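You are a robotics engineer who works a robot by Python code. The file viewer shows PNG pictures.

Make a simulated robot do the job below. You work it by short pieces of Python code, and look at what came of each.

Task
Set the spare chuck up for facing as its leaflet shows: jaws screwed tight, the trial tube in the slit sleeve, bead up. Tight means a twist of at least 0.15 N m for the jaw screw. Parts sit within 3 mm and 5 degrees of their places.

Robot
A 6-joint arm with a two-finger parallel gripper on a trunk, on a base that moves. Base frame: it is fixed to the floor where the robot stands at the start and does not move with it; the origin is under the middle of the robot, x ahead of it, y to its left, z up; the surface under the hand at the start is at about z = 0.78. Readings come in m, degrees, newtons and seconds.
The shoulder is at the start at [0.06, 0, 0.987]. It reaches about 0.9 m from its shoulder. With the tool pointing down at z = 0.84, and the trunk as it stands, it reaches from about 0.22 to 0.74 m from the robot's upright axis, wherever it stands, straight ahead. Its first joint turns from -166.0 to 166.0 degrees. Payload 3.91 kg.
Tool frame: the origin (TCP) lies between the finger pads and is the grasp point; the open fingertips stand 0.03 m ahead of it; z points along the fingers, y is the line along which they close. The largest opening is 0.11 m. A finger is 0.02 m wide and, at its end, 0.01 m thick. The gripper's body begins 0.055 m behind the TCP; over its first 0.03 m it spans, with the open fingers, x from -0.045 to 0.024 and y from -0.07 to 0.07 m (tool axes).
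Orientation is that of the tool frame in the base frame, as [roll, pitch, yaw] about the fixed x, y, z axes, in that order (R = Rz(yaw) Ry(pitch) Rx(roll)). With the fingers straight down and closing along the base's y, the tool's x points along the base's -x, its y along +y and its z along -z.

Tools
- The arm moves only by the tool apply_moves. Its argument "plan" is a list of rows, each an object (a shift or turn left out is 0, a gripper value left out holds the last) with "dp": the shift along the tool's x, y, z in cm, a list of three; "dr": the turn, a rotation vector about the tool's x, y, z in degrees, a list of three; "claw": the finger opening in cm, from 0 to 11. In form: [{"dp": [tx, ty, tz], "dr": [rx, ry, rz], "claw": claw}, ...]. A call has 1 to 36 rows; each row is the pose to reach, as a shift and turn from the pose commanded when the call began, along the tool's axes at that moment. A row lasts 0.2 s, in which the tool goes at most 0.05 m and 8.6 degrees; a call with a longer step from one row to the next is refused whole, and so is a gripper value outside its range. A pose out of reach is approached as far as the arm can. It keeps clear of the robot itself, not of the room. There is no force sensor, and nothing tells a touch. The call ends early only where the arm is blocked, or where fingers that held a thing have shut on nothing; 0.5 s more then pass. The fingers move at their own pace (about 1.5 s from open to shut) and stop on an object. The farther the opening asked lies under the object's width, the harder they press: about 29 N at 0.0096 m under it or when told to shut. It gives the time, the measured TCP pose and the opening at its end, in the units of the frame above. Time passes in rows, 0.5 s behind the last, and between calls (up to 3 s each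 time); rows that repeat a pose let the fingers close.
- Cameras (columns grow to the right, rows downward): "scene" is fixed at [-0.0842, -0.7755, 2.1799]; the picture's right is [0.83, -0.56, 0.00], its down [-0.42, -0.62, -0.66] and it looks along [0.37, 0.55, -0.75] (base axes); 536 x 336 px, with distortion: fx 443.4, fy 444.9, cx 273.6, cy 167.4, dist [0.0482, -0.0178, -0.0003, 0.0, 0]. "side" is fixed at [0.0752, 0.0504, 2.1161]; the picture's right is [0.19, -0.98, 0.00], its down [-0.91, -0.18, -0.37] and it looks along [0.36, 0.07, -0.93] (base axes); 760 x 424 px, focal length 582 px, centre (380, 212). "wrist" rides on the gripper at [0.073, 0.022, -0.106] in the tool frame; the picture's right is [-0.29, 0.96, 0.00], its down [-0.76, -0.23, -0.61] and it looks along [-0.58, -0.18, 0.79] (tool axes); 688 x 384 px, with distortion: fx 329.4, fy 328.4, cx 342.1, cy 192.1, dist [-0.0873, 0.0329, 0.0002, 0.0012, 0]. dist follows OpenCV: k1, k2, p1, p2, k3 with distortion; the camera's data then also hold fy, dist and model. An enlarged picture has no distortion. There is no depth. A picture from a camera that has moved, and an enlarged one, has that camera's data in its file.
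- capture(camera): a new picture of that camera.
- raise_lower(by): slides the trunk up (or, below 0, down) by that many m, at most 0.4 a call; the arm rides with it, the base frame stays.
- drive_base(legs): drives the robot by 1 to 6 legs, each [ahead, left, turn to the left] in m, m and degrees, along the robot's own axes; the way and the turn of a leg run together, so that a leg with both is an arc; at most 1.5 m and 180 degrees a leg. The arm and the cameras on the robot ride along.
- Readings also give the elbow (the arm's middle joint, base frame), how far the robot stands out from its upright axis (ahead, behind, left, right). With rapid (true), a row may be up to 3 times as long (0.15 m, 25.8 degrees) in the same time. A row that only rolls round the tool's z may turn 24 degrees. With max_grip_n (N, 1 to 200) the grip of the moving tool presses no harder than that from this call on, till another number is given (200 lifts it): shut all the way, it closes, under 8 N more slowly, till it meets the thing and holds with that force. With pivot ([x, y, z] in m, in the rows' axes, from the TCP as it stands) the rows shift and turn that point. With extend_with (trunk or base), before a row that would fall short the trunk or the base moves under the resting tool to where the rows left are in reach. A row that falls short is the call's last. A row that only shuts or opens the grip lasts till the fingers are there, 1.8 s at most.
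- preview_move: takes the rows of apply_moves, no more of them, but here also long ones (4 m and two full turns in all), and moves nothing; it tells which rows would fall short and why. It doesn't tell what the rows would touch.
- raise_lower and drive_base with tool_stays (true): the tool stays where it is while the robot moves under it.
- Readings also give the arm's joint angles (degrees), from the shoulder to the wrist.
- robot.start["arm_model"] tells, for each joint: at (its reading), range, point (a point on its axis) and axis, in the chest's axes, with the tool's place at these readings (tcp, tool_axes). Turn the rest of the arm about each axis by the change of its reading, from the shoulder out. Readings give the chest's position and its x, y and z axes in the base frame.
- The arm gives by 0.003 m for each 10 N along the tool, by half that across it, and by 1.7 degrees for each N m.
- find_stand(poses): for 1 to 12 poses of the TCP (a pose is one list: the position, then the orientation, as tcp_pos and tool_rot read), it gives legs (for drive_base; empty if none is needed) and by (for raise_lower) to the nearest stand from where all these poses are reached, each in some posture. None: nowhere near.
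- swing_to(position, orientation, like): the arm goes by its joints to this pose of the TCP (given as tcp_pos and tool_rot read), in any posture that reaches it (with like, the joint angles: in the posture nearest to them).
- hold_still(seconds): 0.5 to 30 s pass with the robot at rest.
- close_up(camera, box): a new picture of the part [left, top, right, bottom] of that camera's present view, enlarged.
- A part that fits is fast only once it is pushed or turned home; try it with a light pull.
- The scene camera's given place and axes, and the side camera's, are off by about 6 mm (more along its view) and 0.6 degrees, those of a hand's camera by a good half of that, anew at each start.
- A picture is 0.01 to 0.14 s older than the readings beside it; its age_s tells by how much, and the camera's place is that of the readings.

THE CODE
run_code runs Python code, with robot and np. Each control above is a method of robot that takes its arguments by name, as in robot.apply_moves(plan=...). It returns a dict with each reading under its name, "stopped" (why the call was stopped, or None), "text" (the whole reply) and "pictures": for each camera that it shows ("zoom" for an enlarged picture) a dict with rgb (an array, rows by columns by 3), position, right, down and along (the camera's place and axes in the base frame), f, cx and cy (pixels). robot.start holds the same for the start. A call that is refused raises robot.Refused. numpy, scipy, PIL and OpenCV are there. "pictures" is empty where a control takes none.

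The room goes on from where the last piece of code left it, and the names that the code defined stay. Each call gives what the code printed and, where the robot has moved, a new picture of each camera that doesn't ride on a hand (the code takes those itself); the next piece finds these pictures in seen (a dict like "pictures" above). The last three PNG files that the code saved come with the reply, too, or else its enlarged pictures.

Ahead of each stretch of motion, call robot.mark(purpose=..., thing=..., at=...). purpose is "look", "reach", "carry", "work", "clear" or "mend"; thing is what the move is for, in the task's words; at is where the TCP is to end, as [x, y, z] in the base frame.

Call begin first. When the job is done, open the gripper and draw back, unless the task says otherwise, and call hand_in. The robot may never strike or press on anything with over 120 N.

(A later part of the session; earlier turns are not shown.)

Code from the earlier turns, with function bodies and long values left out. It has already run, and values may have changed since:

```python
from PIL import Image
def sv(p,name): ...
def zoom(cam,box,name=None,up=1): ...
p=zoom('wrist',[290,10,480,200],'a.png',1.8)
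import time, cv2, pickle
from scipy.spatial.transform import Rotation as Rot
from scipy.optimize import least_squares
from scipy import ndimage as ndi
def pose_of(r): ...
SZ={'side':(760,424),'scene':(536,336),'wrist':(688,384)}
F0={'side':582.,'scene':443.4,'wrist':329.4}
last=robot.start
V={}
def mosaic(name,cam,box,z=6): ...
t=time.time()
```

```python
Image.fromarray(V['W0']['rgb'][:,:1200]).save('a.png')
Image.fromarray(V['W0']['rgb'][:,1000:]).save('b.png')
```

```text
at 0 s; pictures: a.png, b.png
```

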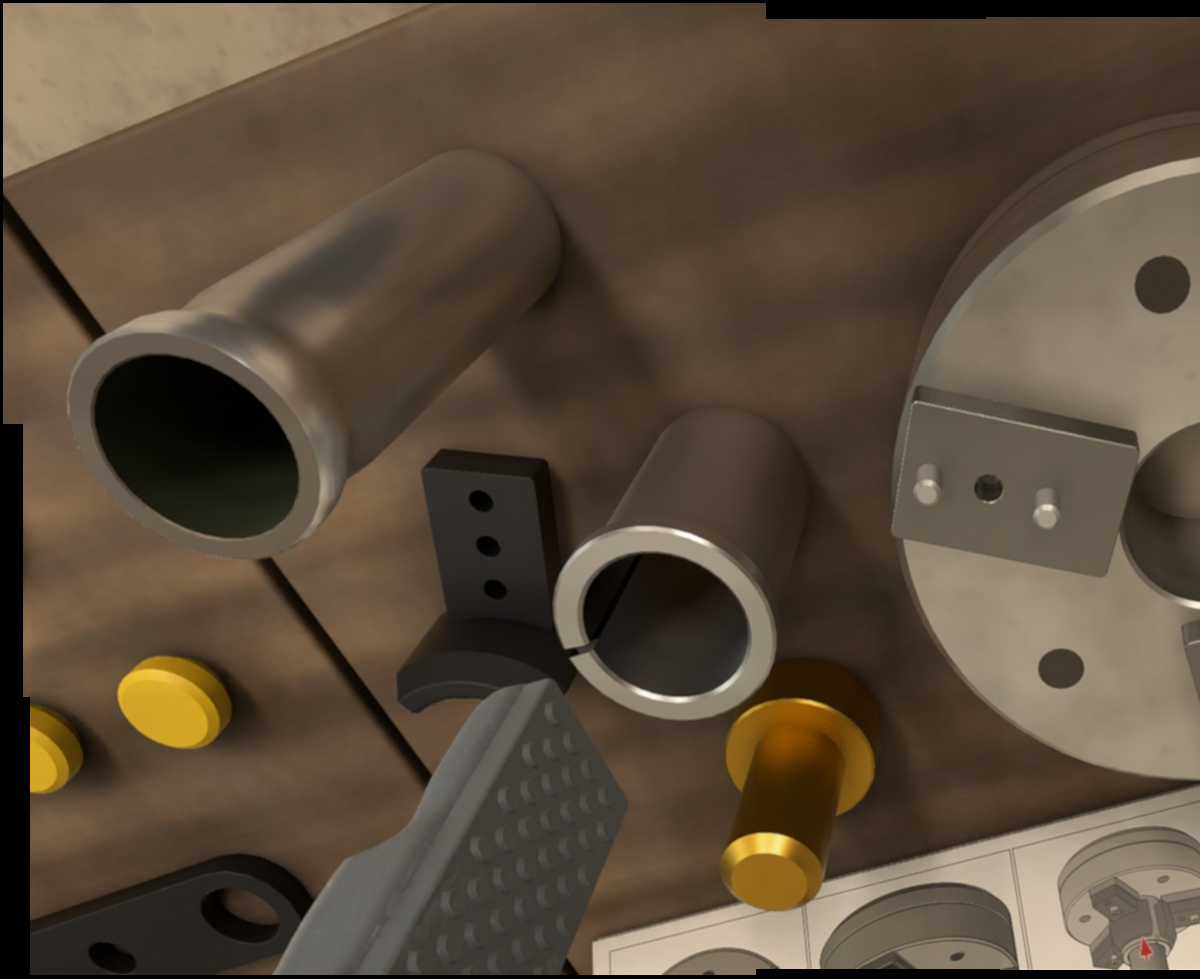

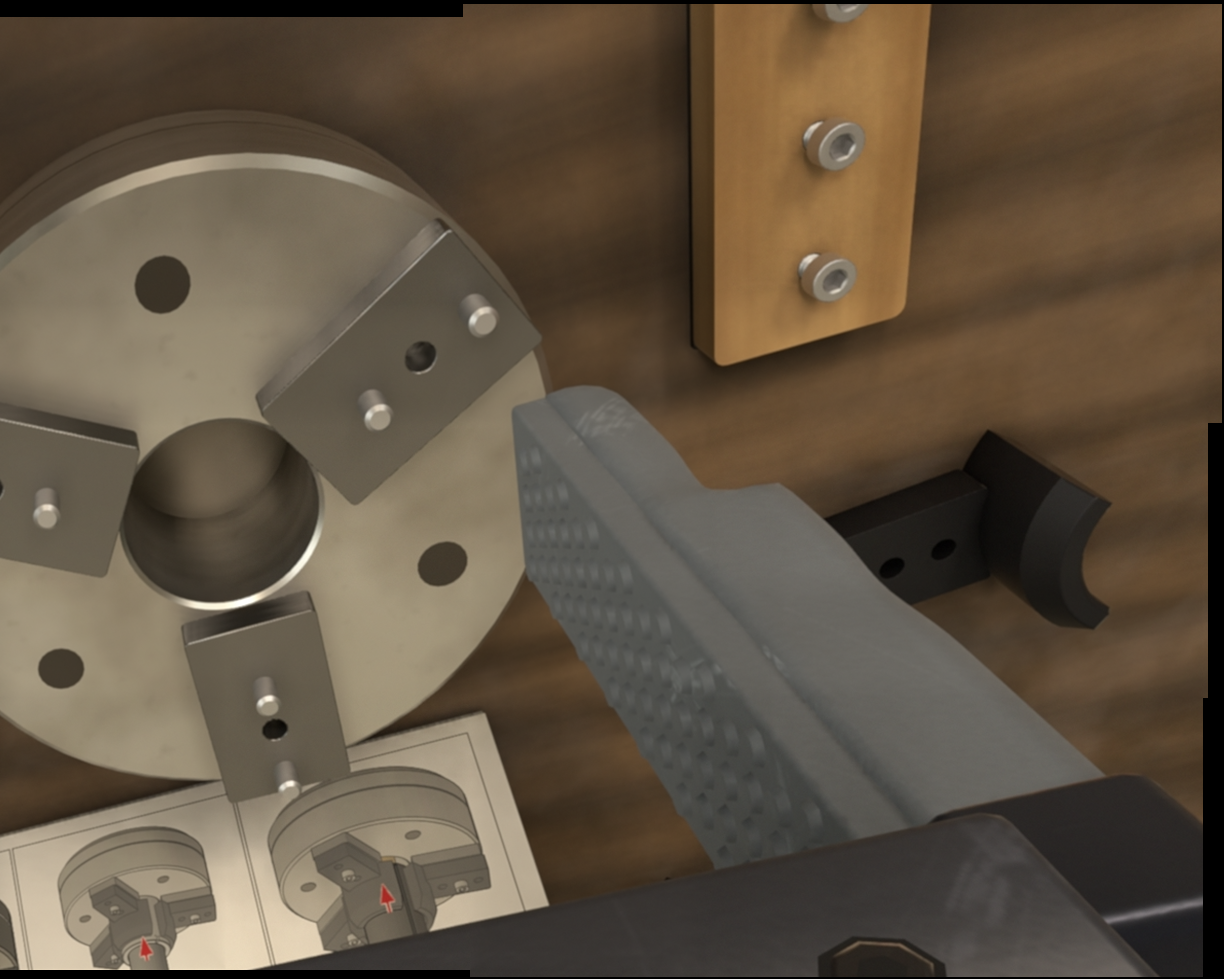

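```python
obs={'S0':dict(Ao=(453,166),Am=(495,167),Ai=(537,167),Bi=(287,517),Bm=(331,519),Bo=(375,521),Ci=(1515,1079),Cm=(1492,1117),Co=(1468,1155),s1=(337,800),s2=(313,895),s3=(288,992),brass=(1362,725),sleeve=(1291,981),tube=(1393,1234),p1o=(603,911)),
'C0':dict(Ao=(639,101),Am=(654,114),Bi=(421,169),Bm=(437,182),Bo=(453,195),Co=(629,793),Cm=(658,789),Ci=(687,785),s1=(312,264),s2=(263,289),s3=(211,313),brass=(744,526),sleeve=(591,589),tube=(477,640),d1=(466,325),d2=(374,464),d3=(580,453),h1=(369,360),h2=(570,350),h3=(481,492),p1o=(343,339),p1i=(393,357),p2i=(547,349),p2o=(593,326),p3i=(479,458),p3o=(483,504)),
'W0':dict(tube=(198,448),sleeve=(666,625),brass=(769,880),Co=(481,501),Cm=(488,546),Ci=(495,589),Bi=(1943,549),Bm=(1892,567),s1=(1834,279),s2=(1841,145),d2=(1163,284),d3=(1061,668),d1=(1442,563),h1=(1421,356),h2=(1275,729),h3=(989,488),p1o=(1483,322),p1i=(1378,418),p2i=(1268,705),p2o=(1290,790),p3i=(1046,517),p3o=(926,492))}
CAL={c:np.zeros(6) for c in SZ}
def campose(v,cal=None):
    c=(cal or CAL)[v['cam']]
    return v['pos']+v['R']@c[:3], v['R']@Rot.from_rotvec(c[3:]).as_matrix()
def proj(v,P,cal=None):
    if isinstance(v,str): v=V[v]
    o,R=campose(v,cal);q=(np.asarray(P,float)-o)@R
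    return np.stack([v['cx']+v['f']*q[...,0]/q[...,2],v['cy']+v['f']*q[...,1]/q[...,2]],-1)
def back(v,uv,z,cal=None):
    if isinstance(v,str): v=V[v]
    o,R=campose(v,cal);uv=np.asarray(uv,float)
    d=np.stack([(uv[...,0]-v['cx'])/v['f'],(uv[...,1]-v['cy'])/v['f'],np.ones(uv.shape[:-1])],-1)@R.T
    return o+d*((z-o[2])/d[...,2])[...,None]
names=sorted({n for o in obs.values() for n in o if sum(n in oo for oo in obs.values())>1})
cams=list(SZ)
SIG={'side':(0.004,0.004,0.008,)+(np.radians(.4),)*3,'scene':(0.004,0.004,0.008,)+(np.radians(.4),)*3,'wrist':(0.002,0.002,0.004)+(np.radians(.22),)*3}
def res(x):
    cal={c:x[6*i:6*i+6] for i,c in enumerate(cams)};P=x[18:].reshape(-1,3);r=[cal[c]/np.array(SIG[c]) for c in cams]
    for vn,o in obs.items():
        ns=[n for n in o if n in names]
        r.append(((proj(vn,P[[names.index(n) for n in ns]],cal)-np.array([o[n] for n in ns]))/0.7).ravel())
    return np.concatenate(r)
x0=np.concatenate([np.zeros(18)]+[back('C0',obs['C0'][n],0.82) for n in names])
s=least_squares(res,x0,x_scale=0.001)
np.set_printoptions(precision=4,suppress=True,linewidth=160)
print(s.cost,len(s.fun))
for i,c in enumerate(cams): CAL[c]=s.x[6*i:6*i+6];print(c,CAL[c][:3],np.degrees(CAL[c][3:]))
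PT=dict(zip(names,s.x[18:].reshape(-1,3)))
for n in names: print(n,PT[n])
```

```text
17.227906460797367 144
side [-0.0016 -0.0007  0.0024] [-0.2718  0.1443  0.1186]
scene [-0.0011  0.0019 -0.0015] [-0.1489 -0.3349 -0.4775]
wrist [-0.0001  0.0005 -0.0001] [0.0289 0.0415 0.0745]
Am [0.7928 0.351  0.7987]
Ao [0.7908 0.3691 0.7976]
Bi [0.6169 0.3984 0.7972]
Bm [0.619  0.3803 0.7978]
Bo [0.6211 0.3619 0.7992]
Ci [ 0.4741 -0.1293  0.7969]
Cm [ 0.4574 -0.1222  0.7972]
Co [ 0.4408 -0.115   0.7974]
brass [ 0.5726 -0.0435  0.8873]
d1 [0.5332 0.2073 0.8585]
d2 [0.4215 0.1409 0.8586]
d3 [0.5355 0.0772 0.8577]
h1 [0.4582 0.2065 0.872 ]
h2 [0.5726 0.143  0.8709]
h3 [0.4602 0.0763 0.8719]
p1i [0.467  0.1904 0.8851]
p1o [0.4484 0.2213 0.8852]
p2i [0.5537 0.1424 0.884 ]
p2o [0.5904 0.1431 0.8833]
p3i [0.469  0.0917 0.8839]
p3o [0.4512 0.0601 0.8838]
s1 [0.493  0.3434 0.8185]
s2 [0.4534 0.3435 0.8174]
s3 [0.4133 0.3432 0.8175]
sleeve [ 0.4678 -0.0315  0.8877]
tube [ 0.3616 -0.072   0.9692]
at 0 s; pictures: none, as the robot has not moved
```

```python
from PIL import ImageDraw
def circ(c,r,n=72,a0=0,a1=360):
    a=np.radians(np.linspace(a0,a1,n));return np.asarray(c,float)+np.stack([r*np.cos(a),r*np.sin(a),0*a],-1)
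def crop(v,box,up=2,curves=(),gamma=1.0,pts=(),grid=0,cal=None):
    if isinstance(v,str): v=V[v]
    l,t,r,b=[int(round(x)) for x in box]
    im=Image.fromarray(v['rgb']).crop((l,t,r,b))
    if gamma!=1: im=im.point([int(255*(i/255)**gamma) for i in range(256)]*3)
    im=im.resize((int((r-l)*up),int((b-t)*up)),Image.BICUBIC);d=ImageDraw.Draw(im)
    cols=['lime','red','cyan','magenta','yellow']
    for i,cv_ in enumerate(curves):
        uv=(proj(v,cv_,cal)+0.5-[l,t])*up-0.5
        d.line([tuple(x) for x in uv],fill=cols[i%5],width=1)
    for q in pts:
        x,y=(np.array(q)+0.5-[l,t])*up-0.5;d.ellipse([x-1,y-1,x+1,y+1],fill='red')
    if grid:
        for x in range((l//grid+1)*grid,r,grid):
            X=(x+.5-l)*up;d.line([X,0,X,8],fill='yellow');d.text((X+2,8),str(x),fill='yellow')
        for y in range((t//grid+1)*grid,b,grid):
            Y=(y+.5-t)*up;d.line([0,Y,8,Y],fill='yellow');d.text((10,Y-5),str(y),fill='yellow')
    return im
def around(v,P,rad,size=500,**k):
    if isinstance(v,str): v=V[v]
    u=proj(v,P);o,R=campose(v);h=rad*v['f']/((np.asarray(P)-o)@R[:,2])
    h=int(h);u=np.round(u)
    return crop(v,[u[0]-h,u[1]-h,u[0]+h,u[1]+h],up=size/(2*h),**k)
def sheet(ims,name,cols=3):
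    w=max(i.width for i in ims);h=max(i.height for i in ims);rows=(len(ims)+cols-1)//cols
    S=Image.new('RGB',(w*min(cols,len(ims)),h*rows))
    for k,i in enumerate(ims): S.paste(i,((k%cols)*w,(k//cols)*h))
    S.save(name)
def gray(v):
    if 'g' not in v: v['g']=ndi.gaussian_filter(v['rgb'].astype(np.float32).mean(2),0.6)
    return v['g']
def edges(v,curve,w=4,pol=0,thr=2.0,ref=None):
    # pol +1: brighter on the side away from ref
    if isinstance(v,str): v=V[v]
    uv=proj(v,curve);tg=np.gradient(uv,axis=0);n=np.stack([tg[:,1],-tg[:,0]],-1);n/=np.linalg.norm(n,axis=1)[:,None]
    c=uv.mean(0) if ref is None else proj(v,ref)
    n*=np.sign(((uv-c)*n).sum(1))[:,None]
    s=np.arange(-w,w+.01,0.25);pp=uv[:,None]+n[:,None]*s[None,:,None]
    I=ndi.map_coordinates(gray(v),[pp[...,1],pp[...,0]],order=1)
    G=ndi.gaussian_filter1d(I,2,axis=1,order=1,mode='nearest')*4
    G=np.abs(G) if pol==0 else G*pol
    k=G.argmax(1);i=np.arange(len(k));ok=(G[i,k]>thr)&(k>1)&(k<len(s)-2)&(I.min(1)>0.01)
    kk=np.clip(k,1,len(s)-2);a,b,c_=G[i,kk-1],G[i,kk],G[i,kk+1]
    off=s[kk]+0.25*0.5*(a-c_)/(a-2*b+c_-1e-9)
    return (uv+n*off[:,None])[ok]
def fitcircle(views,c,r,w=4,pol=0,fixz=False,it=2,arcs=None,thr=2.0,ret=False):
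    c=np.array(c,float)
    for _ in range(it):
        E={v:edges(v,circ(c,r,90,*((arcs or {}).get(v,(0,356)))),w,pol,thr,ref=c) for v in views}
        def f(x):
            z=c[2] if fixz else x[3]
            return np.concatenate([(np.linalg.norm(back(v,e,z)[:,:2]-x[:2],axis=1)-x[2])*1000 for v,e in E.items() if len(e)])
        s=least_squares(f,[c[0],c[1],r]+([] if fixz else [c[2]]),loss='cauchy',f_scale=0.15,x_scale=0.001)
        c=np.array([s.x[0],s.x[1],c[2] if fixz else s.x[3]]);r=s.x[2];w=max(2.5,w/2)
    if ret: return c,r,E
    return c,r,np.median(np.abs(s.fun))
A3=['S0','C0','W0']
print('tube in',fitcircle(A3,PT['tube'],0.021,8,1))
print('sleeve in',fitcircle(A3,PT['sleeve'],0.026,8,1))
print('sleeve out',fitcircle(A3,PT['sleeve'],0.034,8,-1))
print('brass top',fitcircle(A3,PT['brass'],0.014,5,0))
CC=(PT['d1']+PT['d2']+PT['d3'])/3;print(CC)
print('bore',fitcircle(['C0','W0'],CC,0.03,8,1))
print('chuck',fitcircle(['C0','W0'],CC,0.102,8,0))
for n in ['h1','h2','h3']: print(n,fitcircle(['C0','W0'],PT[n],0.004,4,1))
for n in ['Ci','Cm','Co']: print(n,fitcircle(A3,PT[n],0.004,4,1))
for n in ['s1','s2']: print(n,fitcircle(A3,PT[n],0.0065,3,0))
b=PT['brass']
sheet([around(v,b-[0,0,.05],0.075,curves=[circ(b,.0135),circ(b-[0,0,.0055],.0185),circ([b[0],b[1],.818],.03),circ([b[0],b[1],.78],.03)],gamma=.7) for v in A3]+
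[around(v,CC,0.075,curves=[circ(CC,.031),circ([CC[0],CC[1],.80],.031)],gamma=.7) for v in A3[1:]],'a.png')
```

```text
tube in (array([ 0.3616, -0.072 ,  0.9695]), np.float64(0.021121122859230127), np.float64(0.13815119640668908))
sleeve in (array([ 0.4675, -0.0315,  0.8884]), np.float64(0.0255344367421775), np.float64(0.1452058803843581))
sleeve out (array([ 0.4676, -0.0315,  0.8888]), np.float64(0.034067790274759015), np.float64(0.13078317571220757))
brass top (array([ 0.5728, -0.0435,  0.888 ]), np.float64(0.013527072612125246), np.float64(0.08164820744916042))
[0.4967 0.1418 0.8583]
bore (array([0.4962, 0.1416, 0.8567]), np.float64(0.031471283375093036), np.float64(0.11631952948948712))
chuck (array([0.4968, 0.1419, 0.8583]), np.float64(0.10242477515345727), np.float64(0.21993762833354136))
h1 (array([0.4579, 0.2061, 0.8726]), np.float64(0.004255522471796996), np.float64(0.07988483072143707))
h2 (array([0.5717, 0.1427, 0.872 ]), np.float64(0.004141358140726206), np.float64(0.08639435176086441))
h3 (array([0.46  , 0.0761, 0.8718]), np.float64(0.0042518205727462045), np.float64(0.0934676912043536))
Ci (array([ 0.4739, -0.1291,  0.7975]), np.float64(0.004249078818432472), np.float64(0.11705463326591423))
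Cm (array([ 0.4573, -0.122 ,  0.7975]), np.float64(0.004353754844530709), np.float64(0.12057468165150133))
Co (array([ 0.4407, -0.1149,  0.7975]), np.float64(0.004287723200672312), np.float64(0.12397410744012125))
s1 (array([0.4937, 0.3439, 0.8173]), np.float64(0.006361510062770082), np.float64(0.09950004353084796))
s2 (array([0.4537, 0.3437, 0.817 ]), np.float64(0.006320861362704554), np.float64(0.08134859471984214))
at 0 s; pictures: a.png
```

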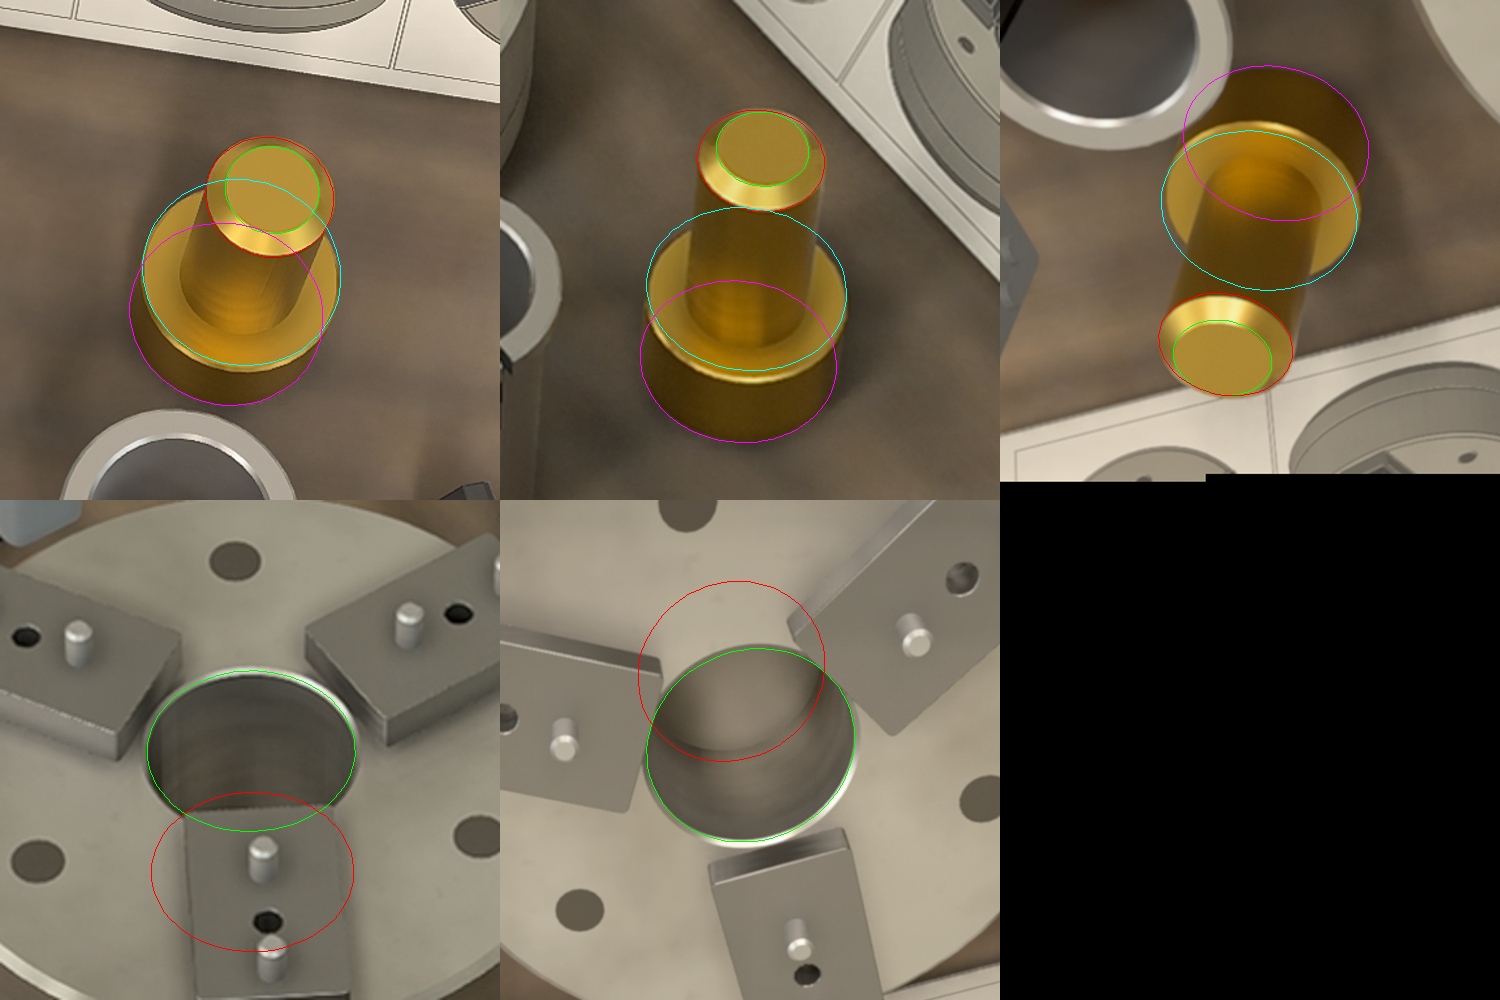

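```python
print('edge',back('S0',[[10,1275],[800,1408],[1200,1478]],0.78))
print('leaflet',back('S0',[[1717,685]],0.78),back('C0',[[590,304]],0.78))
zoom('scene',[30,150,330,336],'a.png',2.4)
zoom('side',[140,270,540,424],'b.png',1.7)
print(robot.find_stand(poses=[[0.793,0.351,0.812,180,0,96],[0.793,0.351,0.90,180,0,96],[0.3616,-0.072,0.95,180,0,180],[0.3616,-0.072,1.13,180,0,180],[0.4573,-0.122,0.812,180,0,157],[0.36,0.343,1.05,180,0,180],[0.497,0.142,1.13,180,0,180]])['text'])
```

```text
edge [[ 0.293   0.4287  0.78  ]
 [ 0.3001  0.1199  0.78  ]
 [ 0.3026 -0.0335  0.78  ]]
leaflet [[ 0.6608 -0.1928  0.78  ]] [[0.6542 0.2345 0.78  ]]
legs: [[0.15, 0.15, 0.0]]
by: 0.1
at 0 s; pictures: scene, side, a.png, b.png
```

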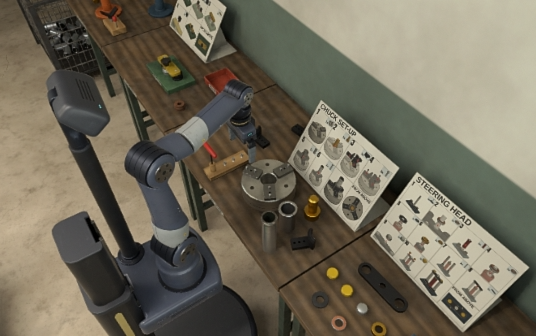

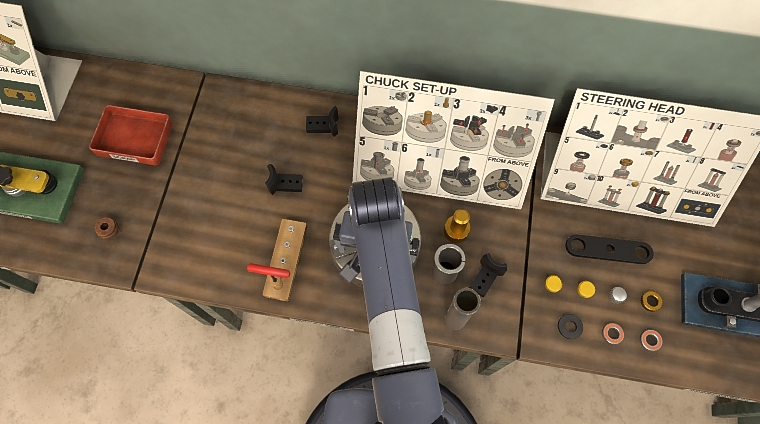

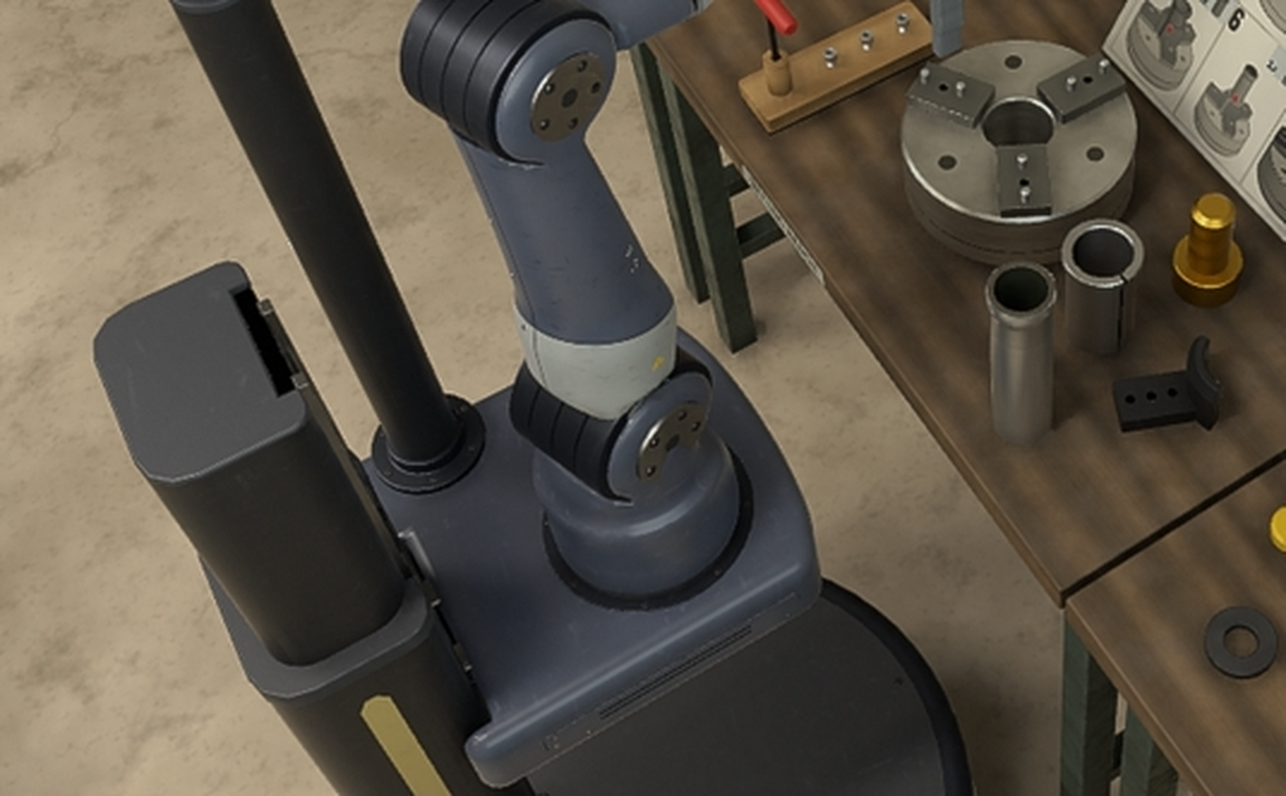

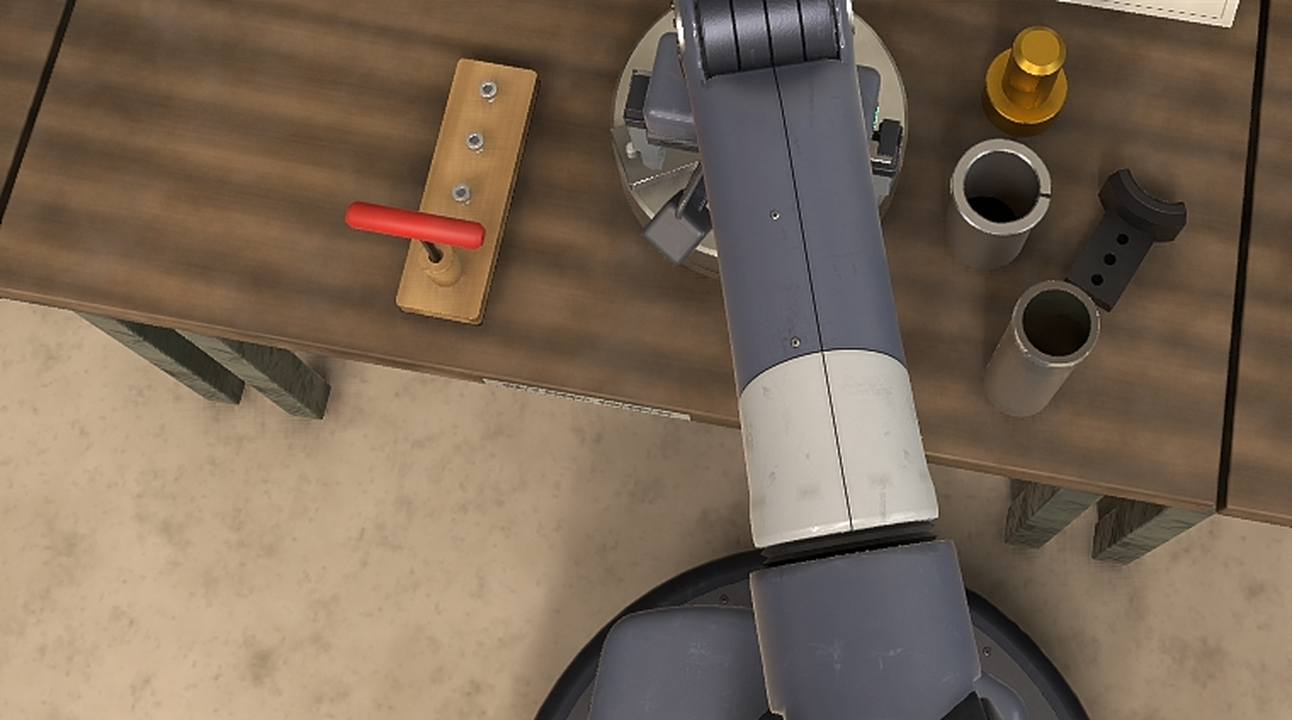

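```python
mosaic('Sb','side',[300,354,426,424]);mosaic('Cb','scene',[150,240,239,296])
sheet([crop('Sb',[0,0,756,420],1,grid=50),crop('Cb',[0,0,534,336],1.25,grid=50,curves=[np.array([[x,-.15,.815],[x,.15,.815]]) for x in(.15,.17,.19)])],'a.png')
sheet([crop('Sb',[0,0,756,420],1,curves=[np.array([[x,-.15,.815],[x,.15,.815]]) for x in(.15,.17,.19)]),crop('Cb',[0,0,534,336],1.25,curves=[np.array([[x,-.15,.815],[x,.15,.815]]) for x in(.15,.17,.19)])],'a.png')
def Rz(a): return Rot.from_euler('z',a,degrees=True).as_matrix()
# jaw frame: origin = middle hole on top face, +x outward
def jaw_curves(P,R,w=0.019,xo=0.029,h=0.018,H=0.052,ri=0.0315,ro=0.044,ha=45):
    rect=np.array([[-.035,w,0],[xo,w,0],[xo,-w,0],[-.035,-w,0]])
    L=[rect,rect-[0,0,h],circ([-.075,0,H-h],ri,30,-ha,ha),circ([-.075,0,-h],ro,30,-ha,ha)]+[circ([x,0,0],.0043) for x in(-.018,0,.018)]
    return [P+c@R.T for c in L]
ang=lambda a,b: np.degrees(np.arctan2(*(a-b)[1::-1]))
ims=[]
for j,vs,o,i in [('C',A3,'Co','Ci'),('B',A3,'Bo','Bi')]:
    a=ang(PT[o],PT[i]);print(j,a)
    for v in vs: ims.append(around(v,PT[j+'i'],0.06,curves=jaw_curves(PT[j+'m'],Rz(a)),gamma=.55))
sheet(ims,'b.png')
```

```text
C 156.77616145951478
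B -83.45320080339367
at 0 s; pictures: a.png, b.png
```

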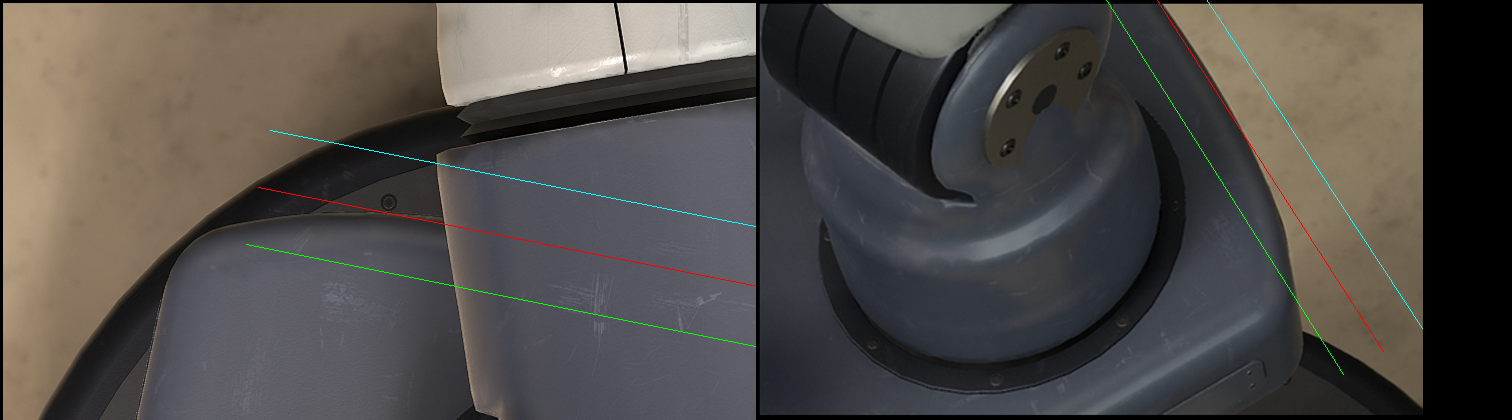

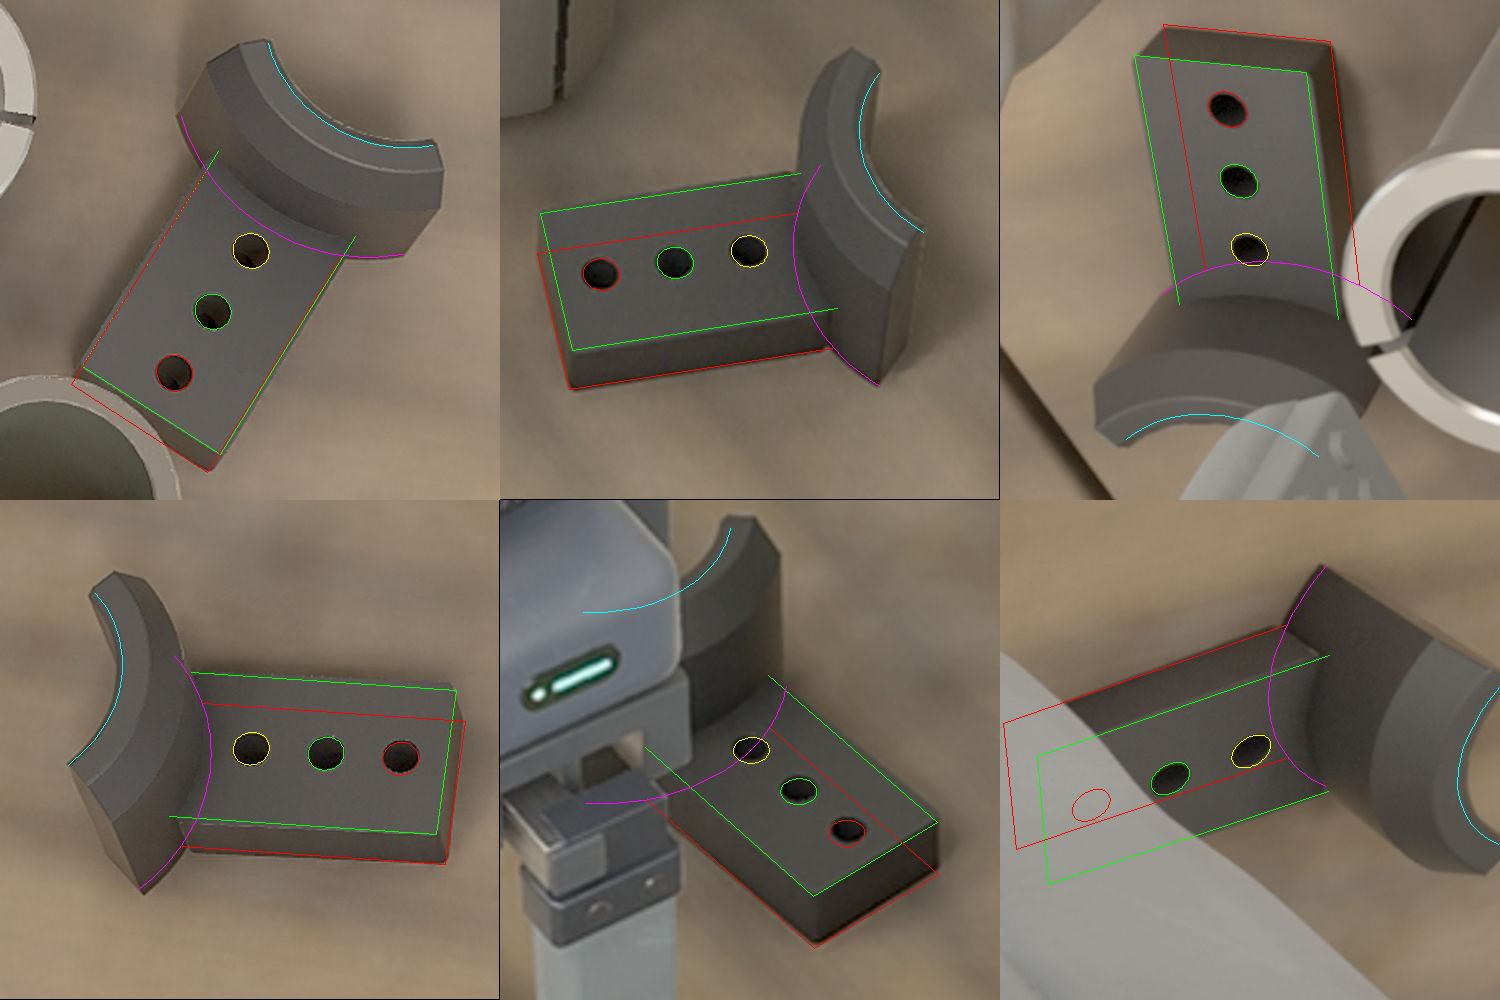

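```python
robot.mark(purpose='reach',thing='spare chuck and its parts',at=[0.465,0.315,1.144])
last=robot.drive_base(legs=[[0.085,0.20,0]])
print(last['text'])
mosaic('W1','wrist',[0,0,688,240],z=4)
mosaic('S1','side',[235,95,535,345])
mosaic('C1','scene',[190,90,340,262])
print(V['W1']['pos'],V['W1']['R'])
for n in ['W0','W1']:
    p,R=V[n]['tcp'];print(R.T@(V[n]['pos']-p),(R.T@V[n]['R']).T.ravel())
im=Image.fromarray(V['W1']['rgb']);print(im.size);im.resize((im.width//2,im.height//2),Image.LANCZOS).save('a.png')
```

```text
clock: 1.9
tcp_pos: [0.4672, 0.3139, 1.1444]
tool_rot: [-179.9, 0.0, 179.8]
finger_gap: 0.1101
joint angles: [-19.8, 5.2, 0.0, 80.2, 0.0, 94.6, 19.8]
elbow: [0.1492, 0.2023, 1.3501]
trunk travel left (down, up): [-0.427, 0.163]
robot x, y, heading: [0.0849, 0.1971, -0.3]
stands out: [0.43, 0.296, 0.296, 0.296]
chest position: [0.0858, 0.2001, 0.9874]
chest axes: [[1.0, -0.0032, -0.0003], [0.0032, 1.0, -0.0007], [0.0003, 0.0007, 1.0]]
[0.3958 0.3377 1.2487] [[ 0.2948  0.7585  0.5812]
 [ 0.9556 -0.2335 -0.18  ]
 [-0.0009  0.6084 -0.7936]]
[ 0.0722  0.0234 -0.1057] [-0.2882  0.9576  0.0014 -0.762  -0.2285 -0.606  -0.58   -0.1757  0.7955]
[ 0.0715  0.0234 -0.1043] [-0.2915  0.9566 -0.0008 -0.7593 -0.2319 -0.608  -0.5818 -0.1766  0.7939]
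(2924, 1029)
at 2 s; pictures: scene, side, a.png
```

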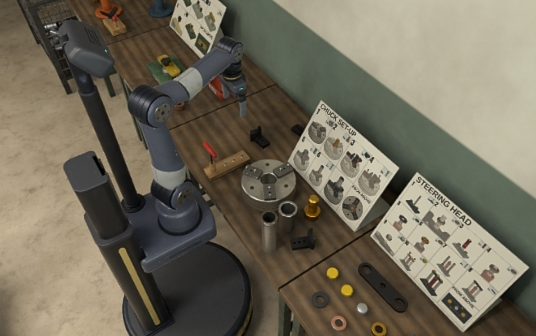

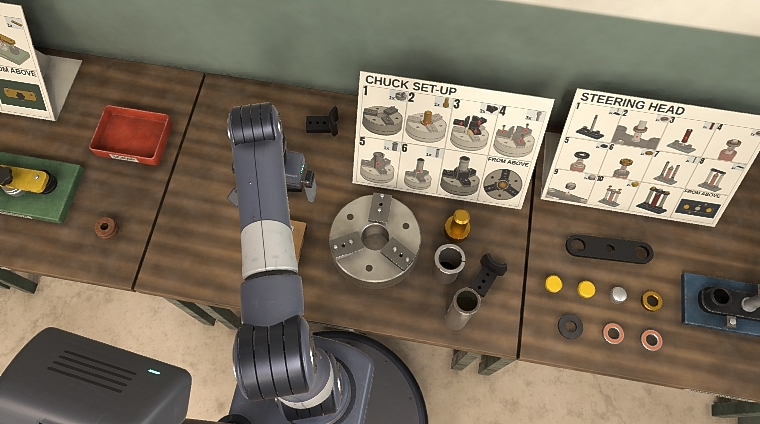

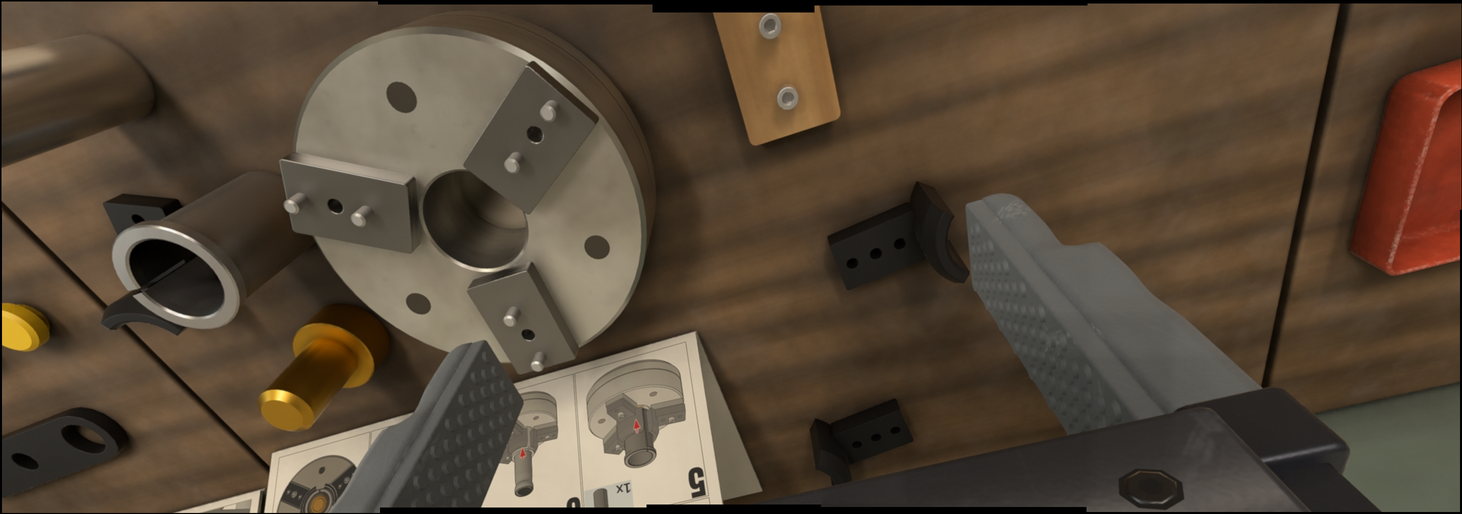

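```python
RAD={}
for n in PT:
    RAD[n]=(0.0043,1) if n[0] in 'ABCh' else (0.008,1) if n[0]=='d' else (0.0025,0) if n[0]=='p' else (0.0064,0) if n in('s1','s2','s3') else None
RAD.update(brass=(0.0135,0),sleeve=(0.0341,-1),tube=(0.0211,1))
sheet([around(v,PT[n],0.03,size=380,curves=[circ(PT[m],RAD[m][0]) for m in PT if m[0] in 'hp']) for n in('h1','h2','h3') for v in('S1','C1','W0','W1')],'a.png',4)
```

```text
at 2 s; pictures: a.png
```

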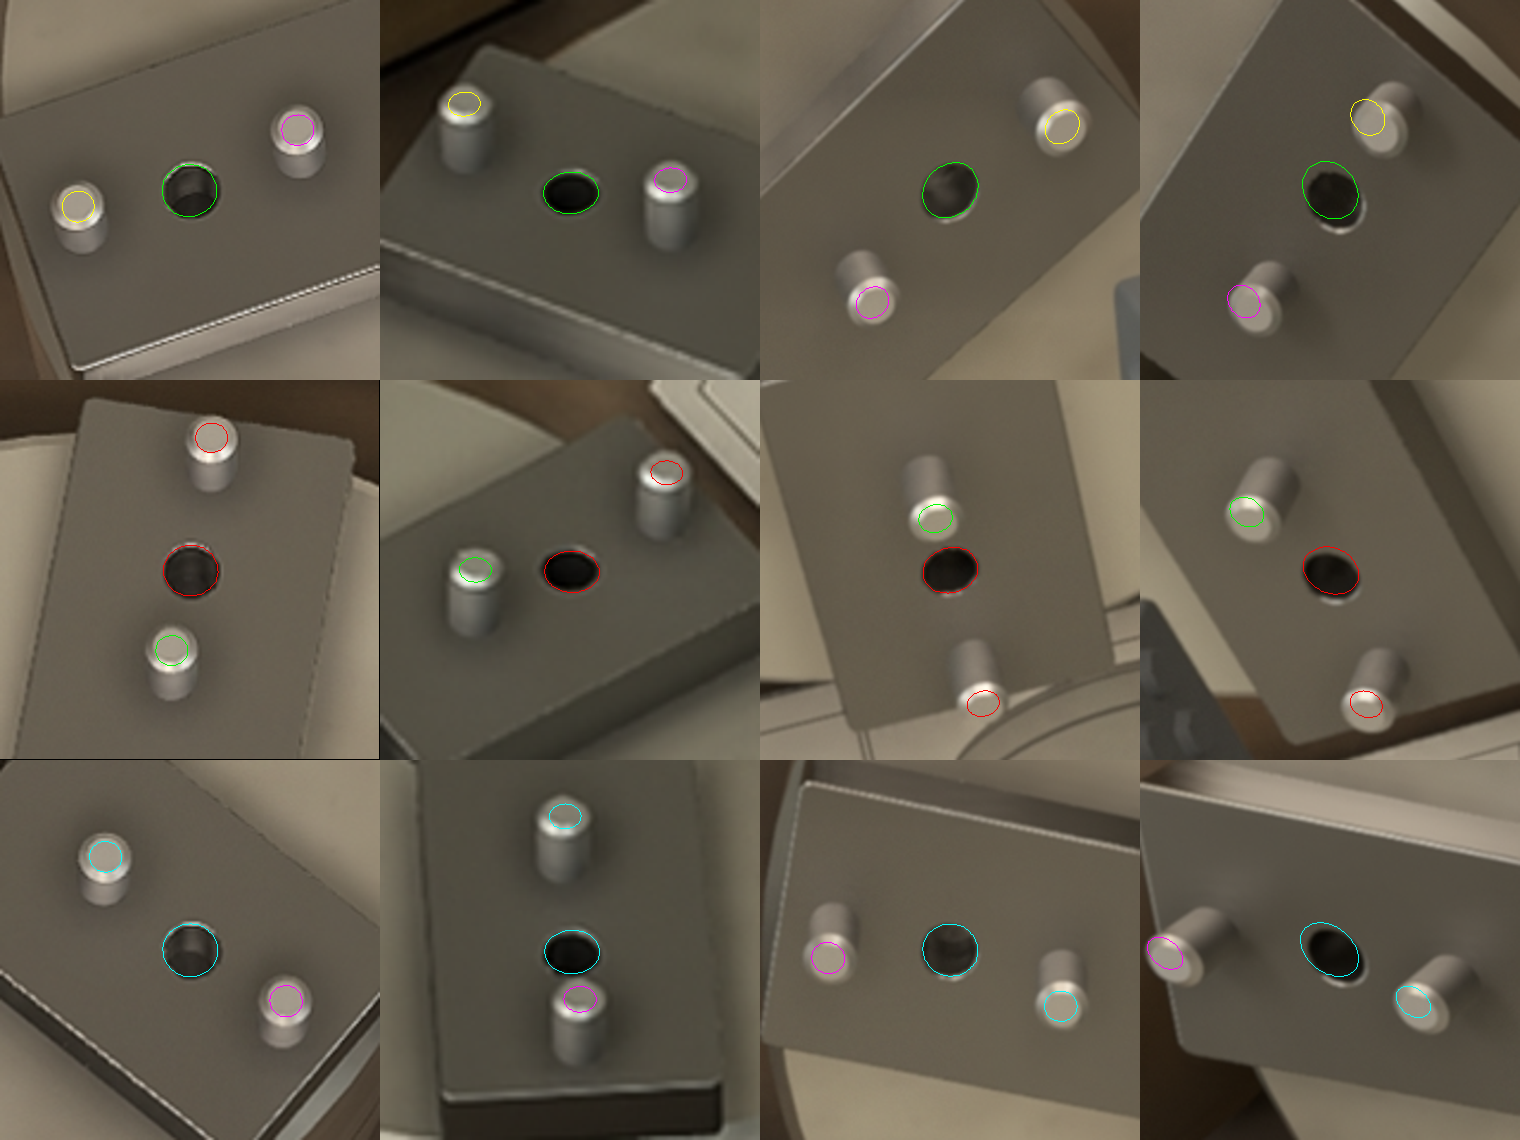

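```python
def orth(M):
    U,_,Vt=np.linalg.svd(M);return U@Vt
def T4(p,R):
    T=np.eye(4);T[:3,:3]=R;T[:3,3]=p;return T
def ex(d): return T4(d[:3],Rot.from_rotvec(d[3:]).as_matrix())
def lg(T): return np.concatenate([T[:3,3],Rot.from_matrix(T[:3,:3]).as_rotvec()])
inv=np.linalg.inv
M0=T4([0.073,0.022,-0.106],orth(np.array([[-0.29,0.957,0],[-0.7607,-0.2302,-0.607],[-0.581,-0.176,0.7947]]).T))
MOUNT=M0.copy()
FIX={c:T4(*campose(V[n])) for c,n in(('side','S0'),('scene','C0'))}
FIX0={c:T4(V[n]['pos'],V[n]['R']) for c,n in(('side','S0'),('scene','C0'))}
for n in('W0','W1'): V[n]['T']=T4(*campose(V[n]))
def campose(v,cal=None):
    T=FIX[v['cam']] if v['cam'] in FIX else v.get('T')
    if T is None: T=v['T']=T4(v['pos'],v['R'])@inv(M0)@MOUNT
    return T[:3,3],T[:3,:3]
def pxs(v,P):
    if isinstance(v,str): v=V[v]
    o,R=campose(v);return v['f']/((np.asarray(P)-o)@R[:,2])/1000
def measure(vn,n,tol=0.0012,P=None,rp=None):
    v=V[vn];P=PT[n] if P is None else P;r,pol=RAD[n] if rp is None else rp;k=pxs(v,P)
    if k<=0: return None
    uv=proj(v,circ(P,r*1.2,12));h,w=v['rgb'].shape[:2]
    if uv.min()<5 or uv[:,0].max()>w-5 or uv[:,1].max()>h-5: return None
    try:
        if n[0]=='p':
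            c,rr,E=fitcircle([vn],P-[0,0,.0013],0.0039,max(2.5,tol*1000*k*.8),-1,True,2,ret=True);c=c+[0,0,.0013]
            c,rr,E=fitcircle([vn],c,r,max(1.8,0.6*k),1,True,1,thr=1.0,ret=True)
        else: c,rr,E=fitcircle([vn],P,r,max(2.5,tol*1000*k),pol,True,3,thr=1.2,ret=True)
    except Exception as e: return None
    e=np.abs(np.linalg.norm(back(vn,E[vn],c[2])[:,:2]-c[:2],axis=1)-rr)*1000*k
    q=(e<max(0.8,0.15*k)).sum()/90
    if q<0.6 or abs(rr-r)>0.00045+0.01*r or np.linalg.norm(c-P)>2.2*tol: return None
    return proj(v,c)
OB={}
def pnp(vn,o):
    v=V[vn];campose(v);T=v['T'].copy();ns=list(o);P=np.array([PT[n] for n in ns]);U=np.array([o[n] for n in ns])
    def f(d):
        v['T']=T@ex(d);return np.concatenate([(proj(v,P)-U).ravel(),d/np.array([.0015]*3+[.004]*3)])
    s=least_squares(f,np.zeros(6),x_scale=.001,loss='soft_l1');f(s.x)
def collect(vn,ns=None,tol=0.002):
    ns=[n for n in (ns or LIVE)]
    if V[vn]['cam']=='wrist':
        o={n:measure(vn,n,tol) for n in ns if n[0]!='p' and n[:2] not in('s1','s2','s3')};o={n:u for n,u in o.items() if u is not None}
        if o: pnp(vn,o)
    o={n:measure(vn,n,0.001) for n in ns};OB[vn]={n:u for n,u in o.items() if u is not None}
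    return list(OB[vn])
print(fitcircle(['S1'],PT['d1'],.008,4,1,True))
for n in('d1','d2','d3'): RAD[n]=(0.0080,1)
LIVE=list(PT)
for vn in ['S0','S1','C0','C1','W0','W1']: print(vn,collect(vn))
GROUPS=[['d1','d2','d3'],['h1','h2','h3'],['p1i','p1o','p2i','p2o','p3i','p3o'],['Ao','Am','Bi','Bm','Bo','Ci','Cm','Co'],['s1','s2','s3']]
from scipy.sparse import lil_matrix
def bundle(verbose=True):
    global MOUNT
    wv=[n for n in OB if V[n]['cam']=='wrist' and len(OB[n])>=2];ns=[n for n in PT if any(n in o for o in OB.values())]
    vs=[n for n in OB if OB[n] and (V[n]['cam']!='wrist' or n in wv)]
    P0=np.array([PT[n] for n in ns]);T0={n:V[n]['T'].copy() for n in wv}
    sr=np.array([.0007]*3+[np.radians(.13)]*3)
    def f(x,info=False):
        FIX['side']=FIX0['side']@ex(x[:6]);FIX['scene']=FIX0['scene']@ex(x[6:12]);M=M0@ex(x[12:18]);Mn=M0@ex(x[18:24])
        r=[x[:6]/SIG['side'],x[6:12]/SIG['scene'],x[12:18]/SIG['wrist'],x[18:24]/np.array([.0003]*3+[.0015]*3)]
        for i,n in enumerate(wv):
            v=V[n];v['T']=T0[n]@ex(x[24+6*i:30+6*i]);Tt=v['T']@inv(M)
            a=lg(inv(Tt)@T4(*v['tcp']));b=lg(inv(Tt)@T4(v['pos'],v['R'])@inv(Mn));r+=[a/sr,b/sr]
            if info: print(n,'read',np.round(a[:3]*1e3,1),np.round(np.degrees(a[3:]),2),'cam',np.round(b[:3]*1e3,1),np.round(np.degrees(b[3:]),2))
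        P=P0+x[24+6*len(wv):].reshape(-1,3);r.append(((P-P0)/0.02).ravel())
        for vn in vs:
            o=OB[vn];k=list(o);e=proj(vn,P[[ns.index(n) for n in k]])-np.array([o[n] for n in k])
            sg=np.array([(0.35+0.04*pxs(vn,PT[n]))*(2 if n[0]=='p' else 1) for n in k])
            r.append((e/sg[:,None]).ravel())
            if info and verbose>1: print(vn,'rms %.2f'%np.sqrt((e**2).mean()),k[np.abs(e).max(1).argmax()],'%.1f'%np.abs(e).max())
        for g in GROUPS:
            z=P[[ns.index(n) for n in g if n in ns],2];r.append((z-z.mean())/0.0001)
        return np.concatenate(r)
    x0=np.concatenate([lg(inv(FIX0['side'])@FIX['side']),lg(inv(FIX0['scene'])@FIX['scene']),lg(inv(M0)@MOUNT),np.zeros(6+6*len(wv)+3*len(ns))])
    s=least_squares(f,x0,x_scale=.001,loss='soft_l1',f_scale=2,max_nfev=12);f(s.x,verbose)
    MOUNT=M0@ex(s.x[12:18])
    for n,p in zip(ns,P0+s.x[24+6*len(wv):].reshape(-1,3)): PT[n]=p
    print('cost',round(s.cost,1),len(s.fun),'mount',np.round(s.x[12:15]*1e3,2),np.round(np.degrees(s.x[15:18]),2))
bundle(2)
for n in PT: print(n,PT[n])
```

```text
(array([0.5334, 0.2073, 0.8585]), np.float64(0.008019071492450661), np.float64(0.032681530329229866))
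S0 ['Am', 'Ao', 'Bi', 'Bm', 'Bo', 'Ci', 'Cm', 'Co', 'brass', 'p1o', 's1', 's2', 's3', 'sleeve', 'tube']
S1 ['Am', 'Ao', 'Ci', 'Cm', 'Co', 'brass', 'd1', 'd2', 'd3', 'h1', 'h2', 'h3', 'p1i', 'p1o', 'p2i', 'p3o', 's1', 'sleeve', 'tube']
C0 ['Am', 'Ao', 'Bi', 'Bm', 'Bo', 'Ci', 'Cm', 'Co', 'brass', 'd1', 'd2', 'd3', 'h1', 'h2', 'h3', 's1', 's3', 'sleeve', 'tube']
C1 ['Am', 'Ao', 'Bi', 'Bm', 'Bo', 'Ci', 'Cm', 'Co', 'brass', 'd1', 'd2', 'd3', 'h1', 'h2', 'h3', 's1', 's2', 's3', 'sleeve', 'tube']
W0 ['Bi', 'Bm', 'Ci', 'Cm', 'Co', 'brass', 'd1', 'd2', 'd3', 'h1', 'h2', 'h3', 's1', 's2', 'sleeve', 'tube']
W1 ['Am', 'Ao', 'Bi', 'Bm', 'Bo', 'Co', 'brass', 'd1', 'd2', 'd3', 'h1', 'h2', 'h3', 's1', 's2', 'sleeve']
W0 read [ 0.5 -0.4 -0.2] [-0.03 -0.04  0.03] cam [-0.1  0.7 -0. ] [ 0.04  0.06 -0.05]
W1 read [ 0.5 -0.7 -0.5] [ 0.02  0.03 -0.06] cam [-1.   0.4  0.9] [ 0.   -0.05  0.06]
S0 rms 0.09 p1o 0.3
S1 rms 0.10 s1 0.4
C0 rms 0.12 s1 0.5
C1 rms 0.08 s1 0.2
W0 rms 0.09 h3 0.2
W1 rms 0.08 sleeve 0.2
cost 11.1 351 mount [-0.08  0.46 -0.  ] [-0.    0.03  0.1 ]
Am [0.7949 0.3501 0.7978]
Ao [0.7917 0.3679 0.7978]
Bi [0.6177 0.397  0.7978]
Bm [0.6202 0.3792 0.7978]
Bo [0.6228 0.3613 0.7978]
Ci [ 0.4739 -0.1301  0.7978]
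Cm [ 0.4573 -0.123   0.7978]
Co [ 0.4407 -0.1159  0.7978]
brass [ 0.573  -0.0448  0.8882]
d1 [0.5341 0.2063 0.8582]
d2 [0.422  0.1397 0.8582]
d3 [0.5356 0.076  0.8582]
h1 [0.4588 0.2053 0.8716]
h2 [0.5725 0.1415 0.8716]
h3 [0.4604 0.075  0.8716]
p1i [0.4677 0.1896 0.8846]
p1o [0.4493 0.2208 0.8846]
p2i [0.5541 0.1412 0.8846]
p2o [0.5904 0.1431 0.8833]
p3i [0.469  0.0917 0.8839]
p3o [0.4513 0.0591 0.8846]
s1 [0.4946 0.343  0.8171]
s2 [0.4545 0.3428 0.8171]
s3 [0.4142 0.3426 0.8171]
sleeve [ 0.4677 -0.0326  0.889 ]
tube [ 0.3616 -0.0729  0.9697]
at 2 s; pictures: none, as the robot has not moved
```

```python
def tf(T,P): return np.asarray(P,float)@T[:3,:3].T+T[:3,3]
def tcpT(vn): campose(V[vn]);return V[vn]['T']@inv(MOUNT)
def finger_curves(T,gap):
    L=[]
    for s in(1,-1):
        y=s*gap/2
        L.append(tf(T,[[.01,y,-.03],[.01,y,.03],[-.01,y,.03],[-.01,y,-.03]]))
        L.append(tf(T,[[.01,y,.03],[.01,y+s*.01,.03],[-.01,y+s*.01,.03],[-.01,y,.03]]))
    return L
T=tcpT('W1');print(T)
ims=[around(v,tf(T,[0,s*.058,.01]),0.04,curves=finger_curves(T,.110),gamma=.8) for s in(1,-1) for v in('S1','C1','W1')]
sheet(ims,'a.png')
```

```text
[[-1.      0.0045  0.0005  0.4677]
 [ 0.0045  1.     -0.0015  0.3146]
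 [-0.0005 -0.0015 -1.      1.1439]
 [ 0.      0.      0.      1.    ]]
at 2 s; pictures: a.png
```

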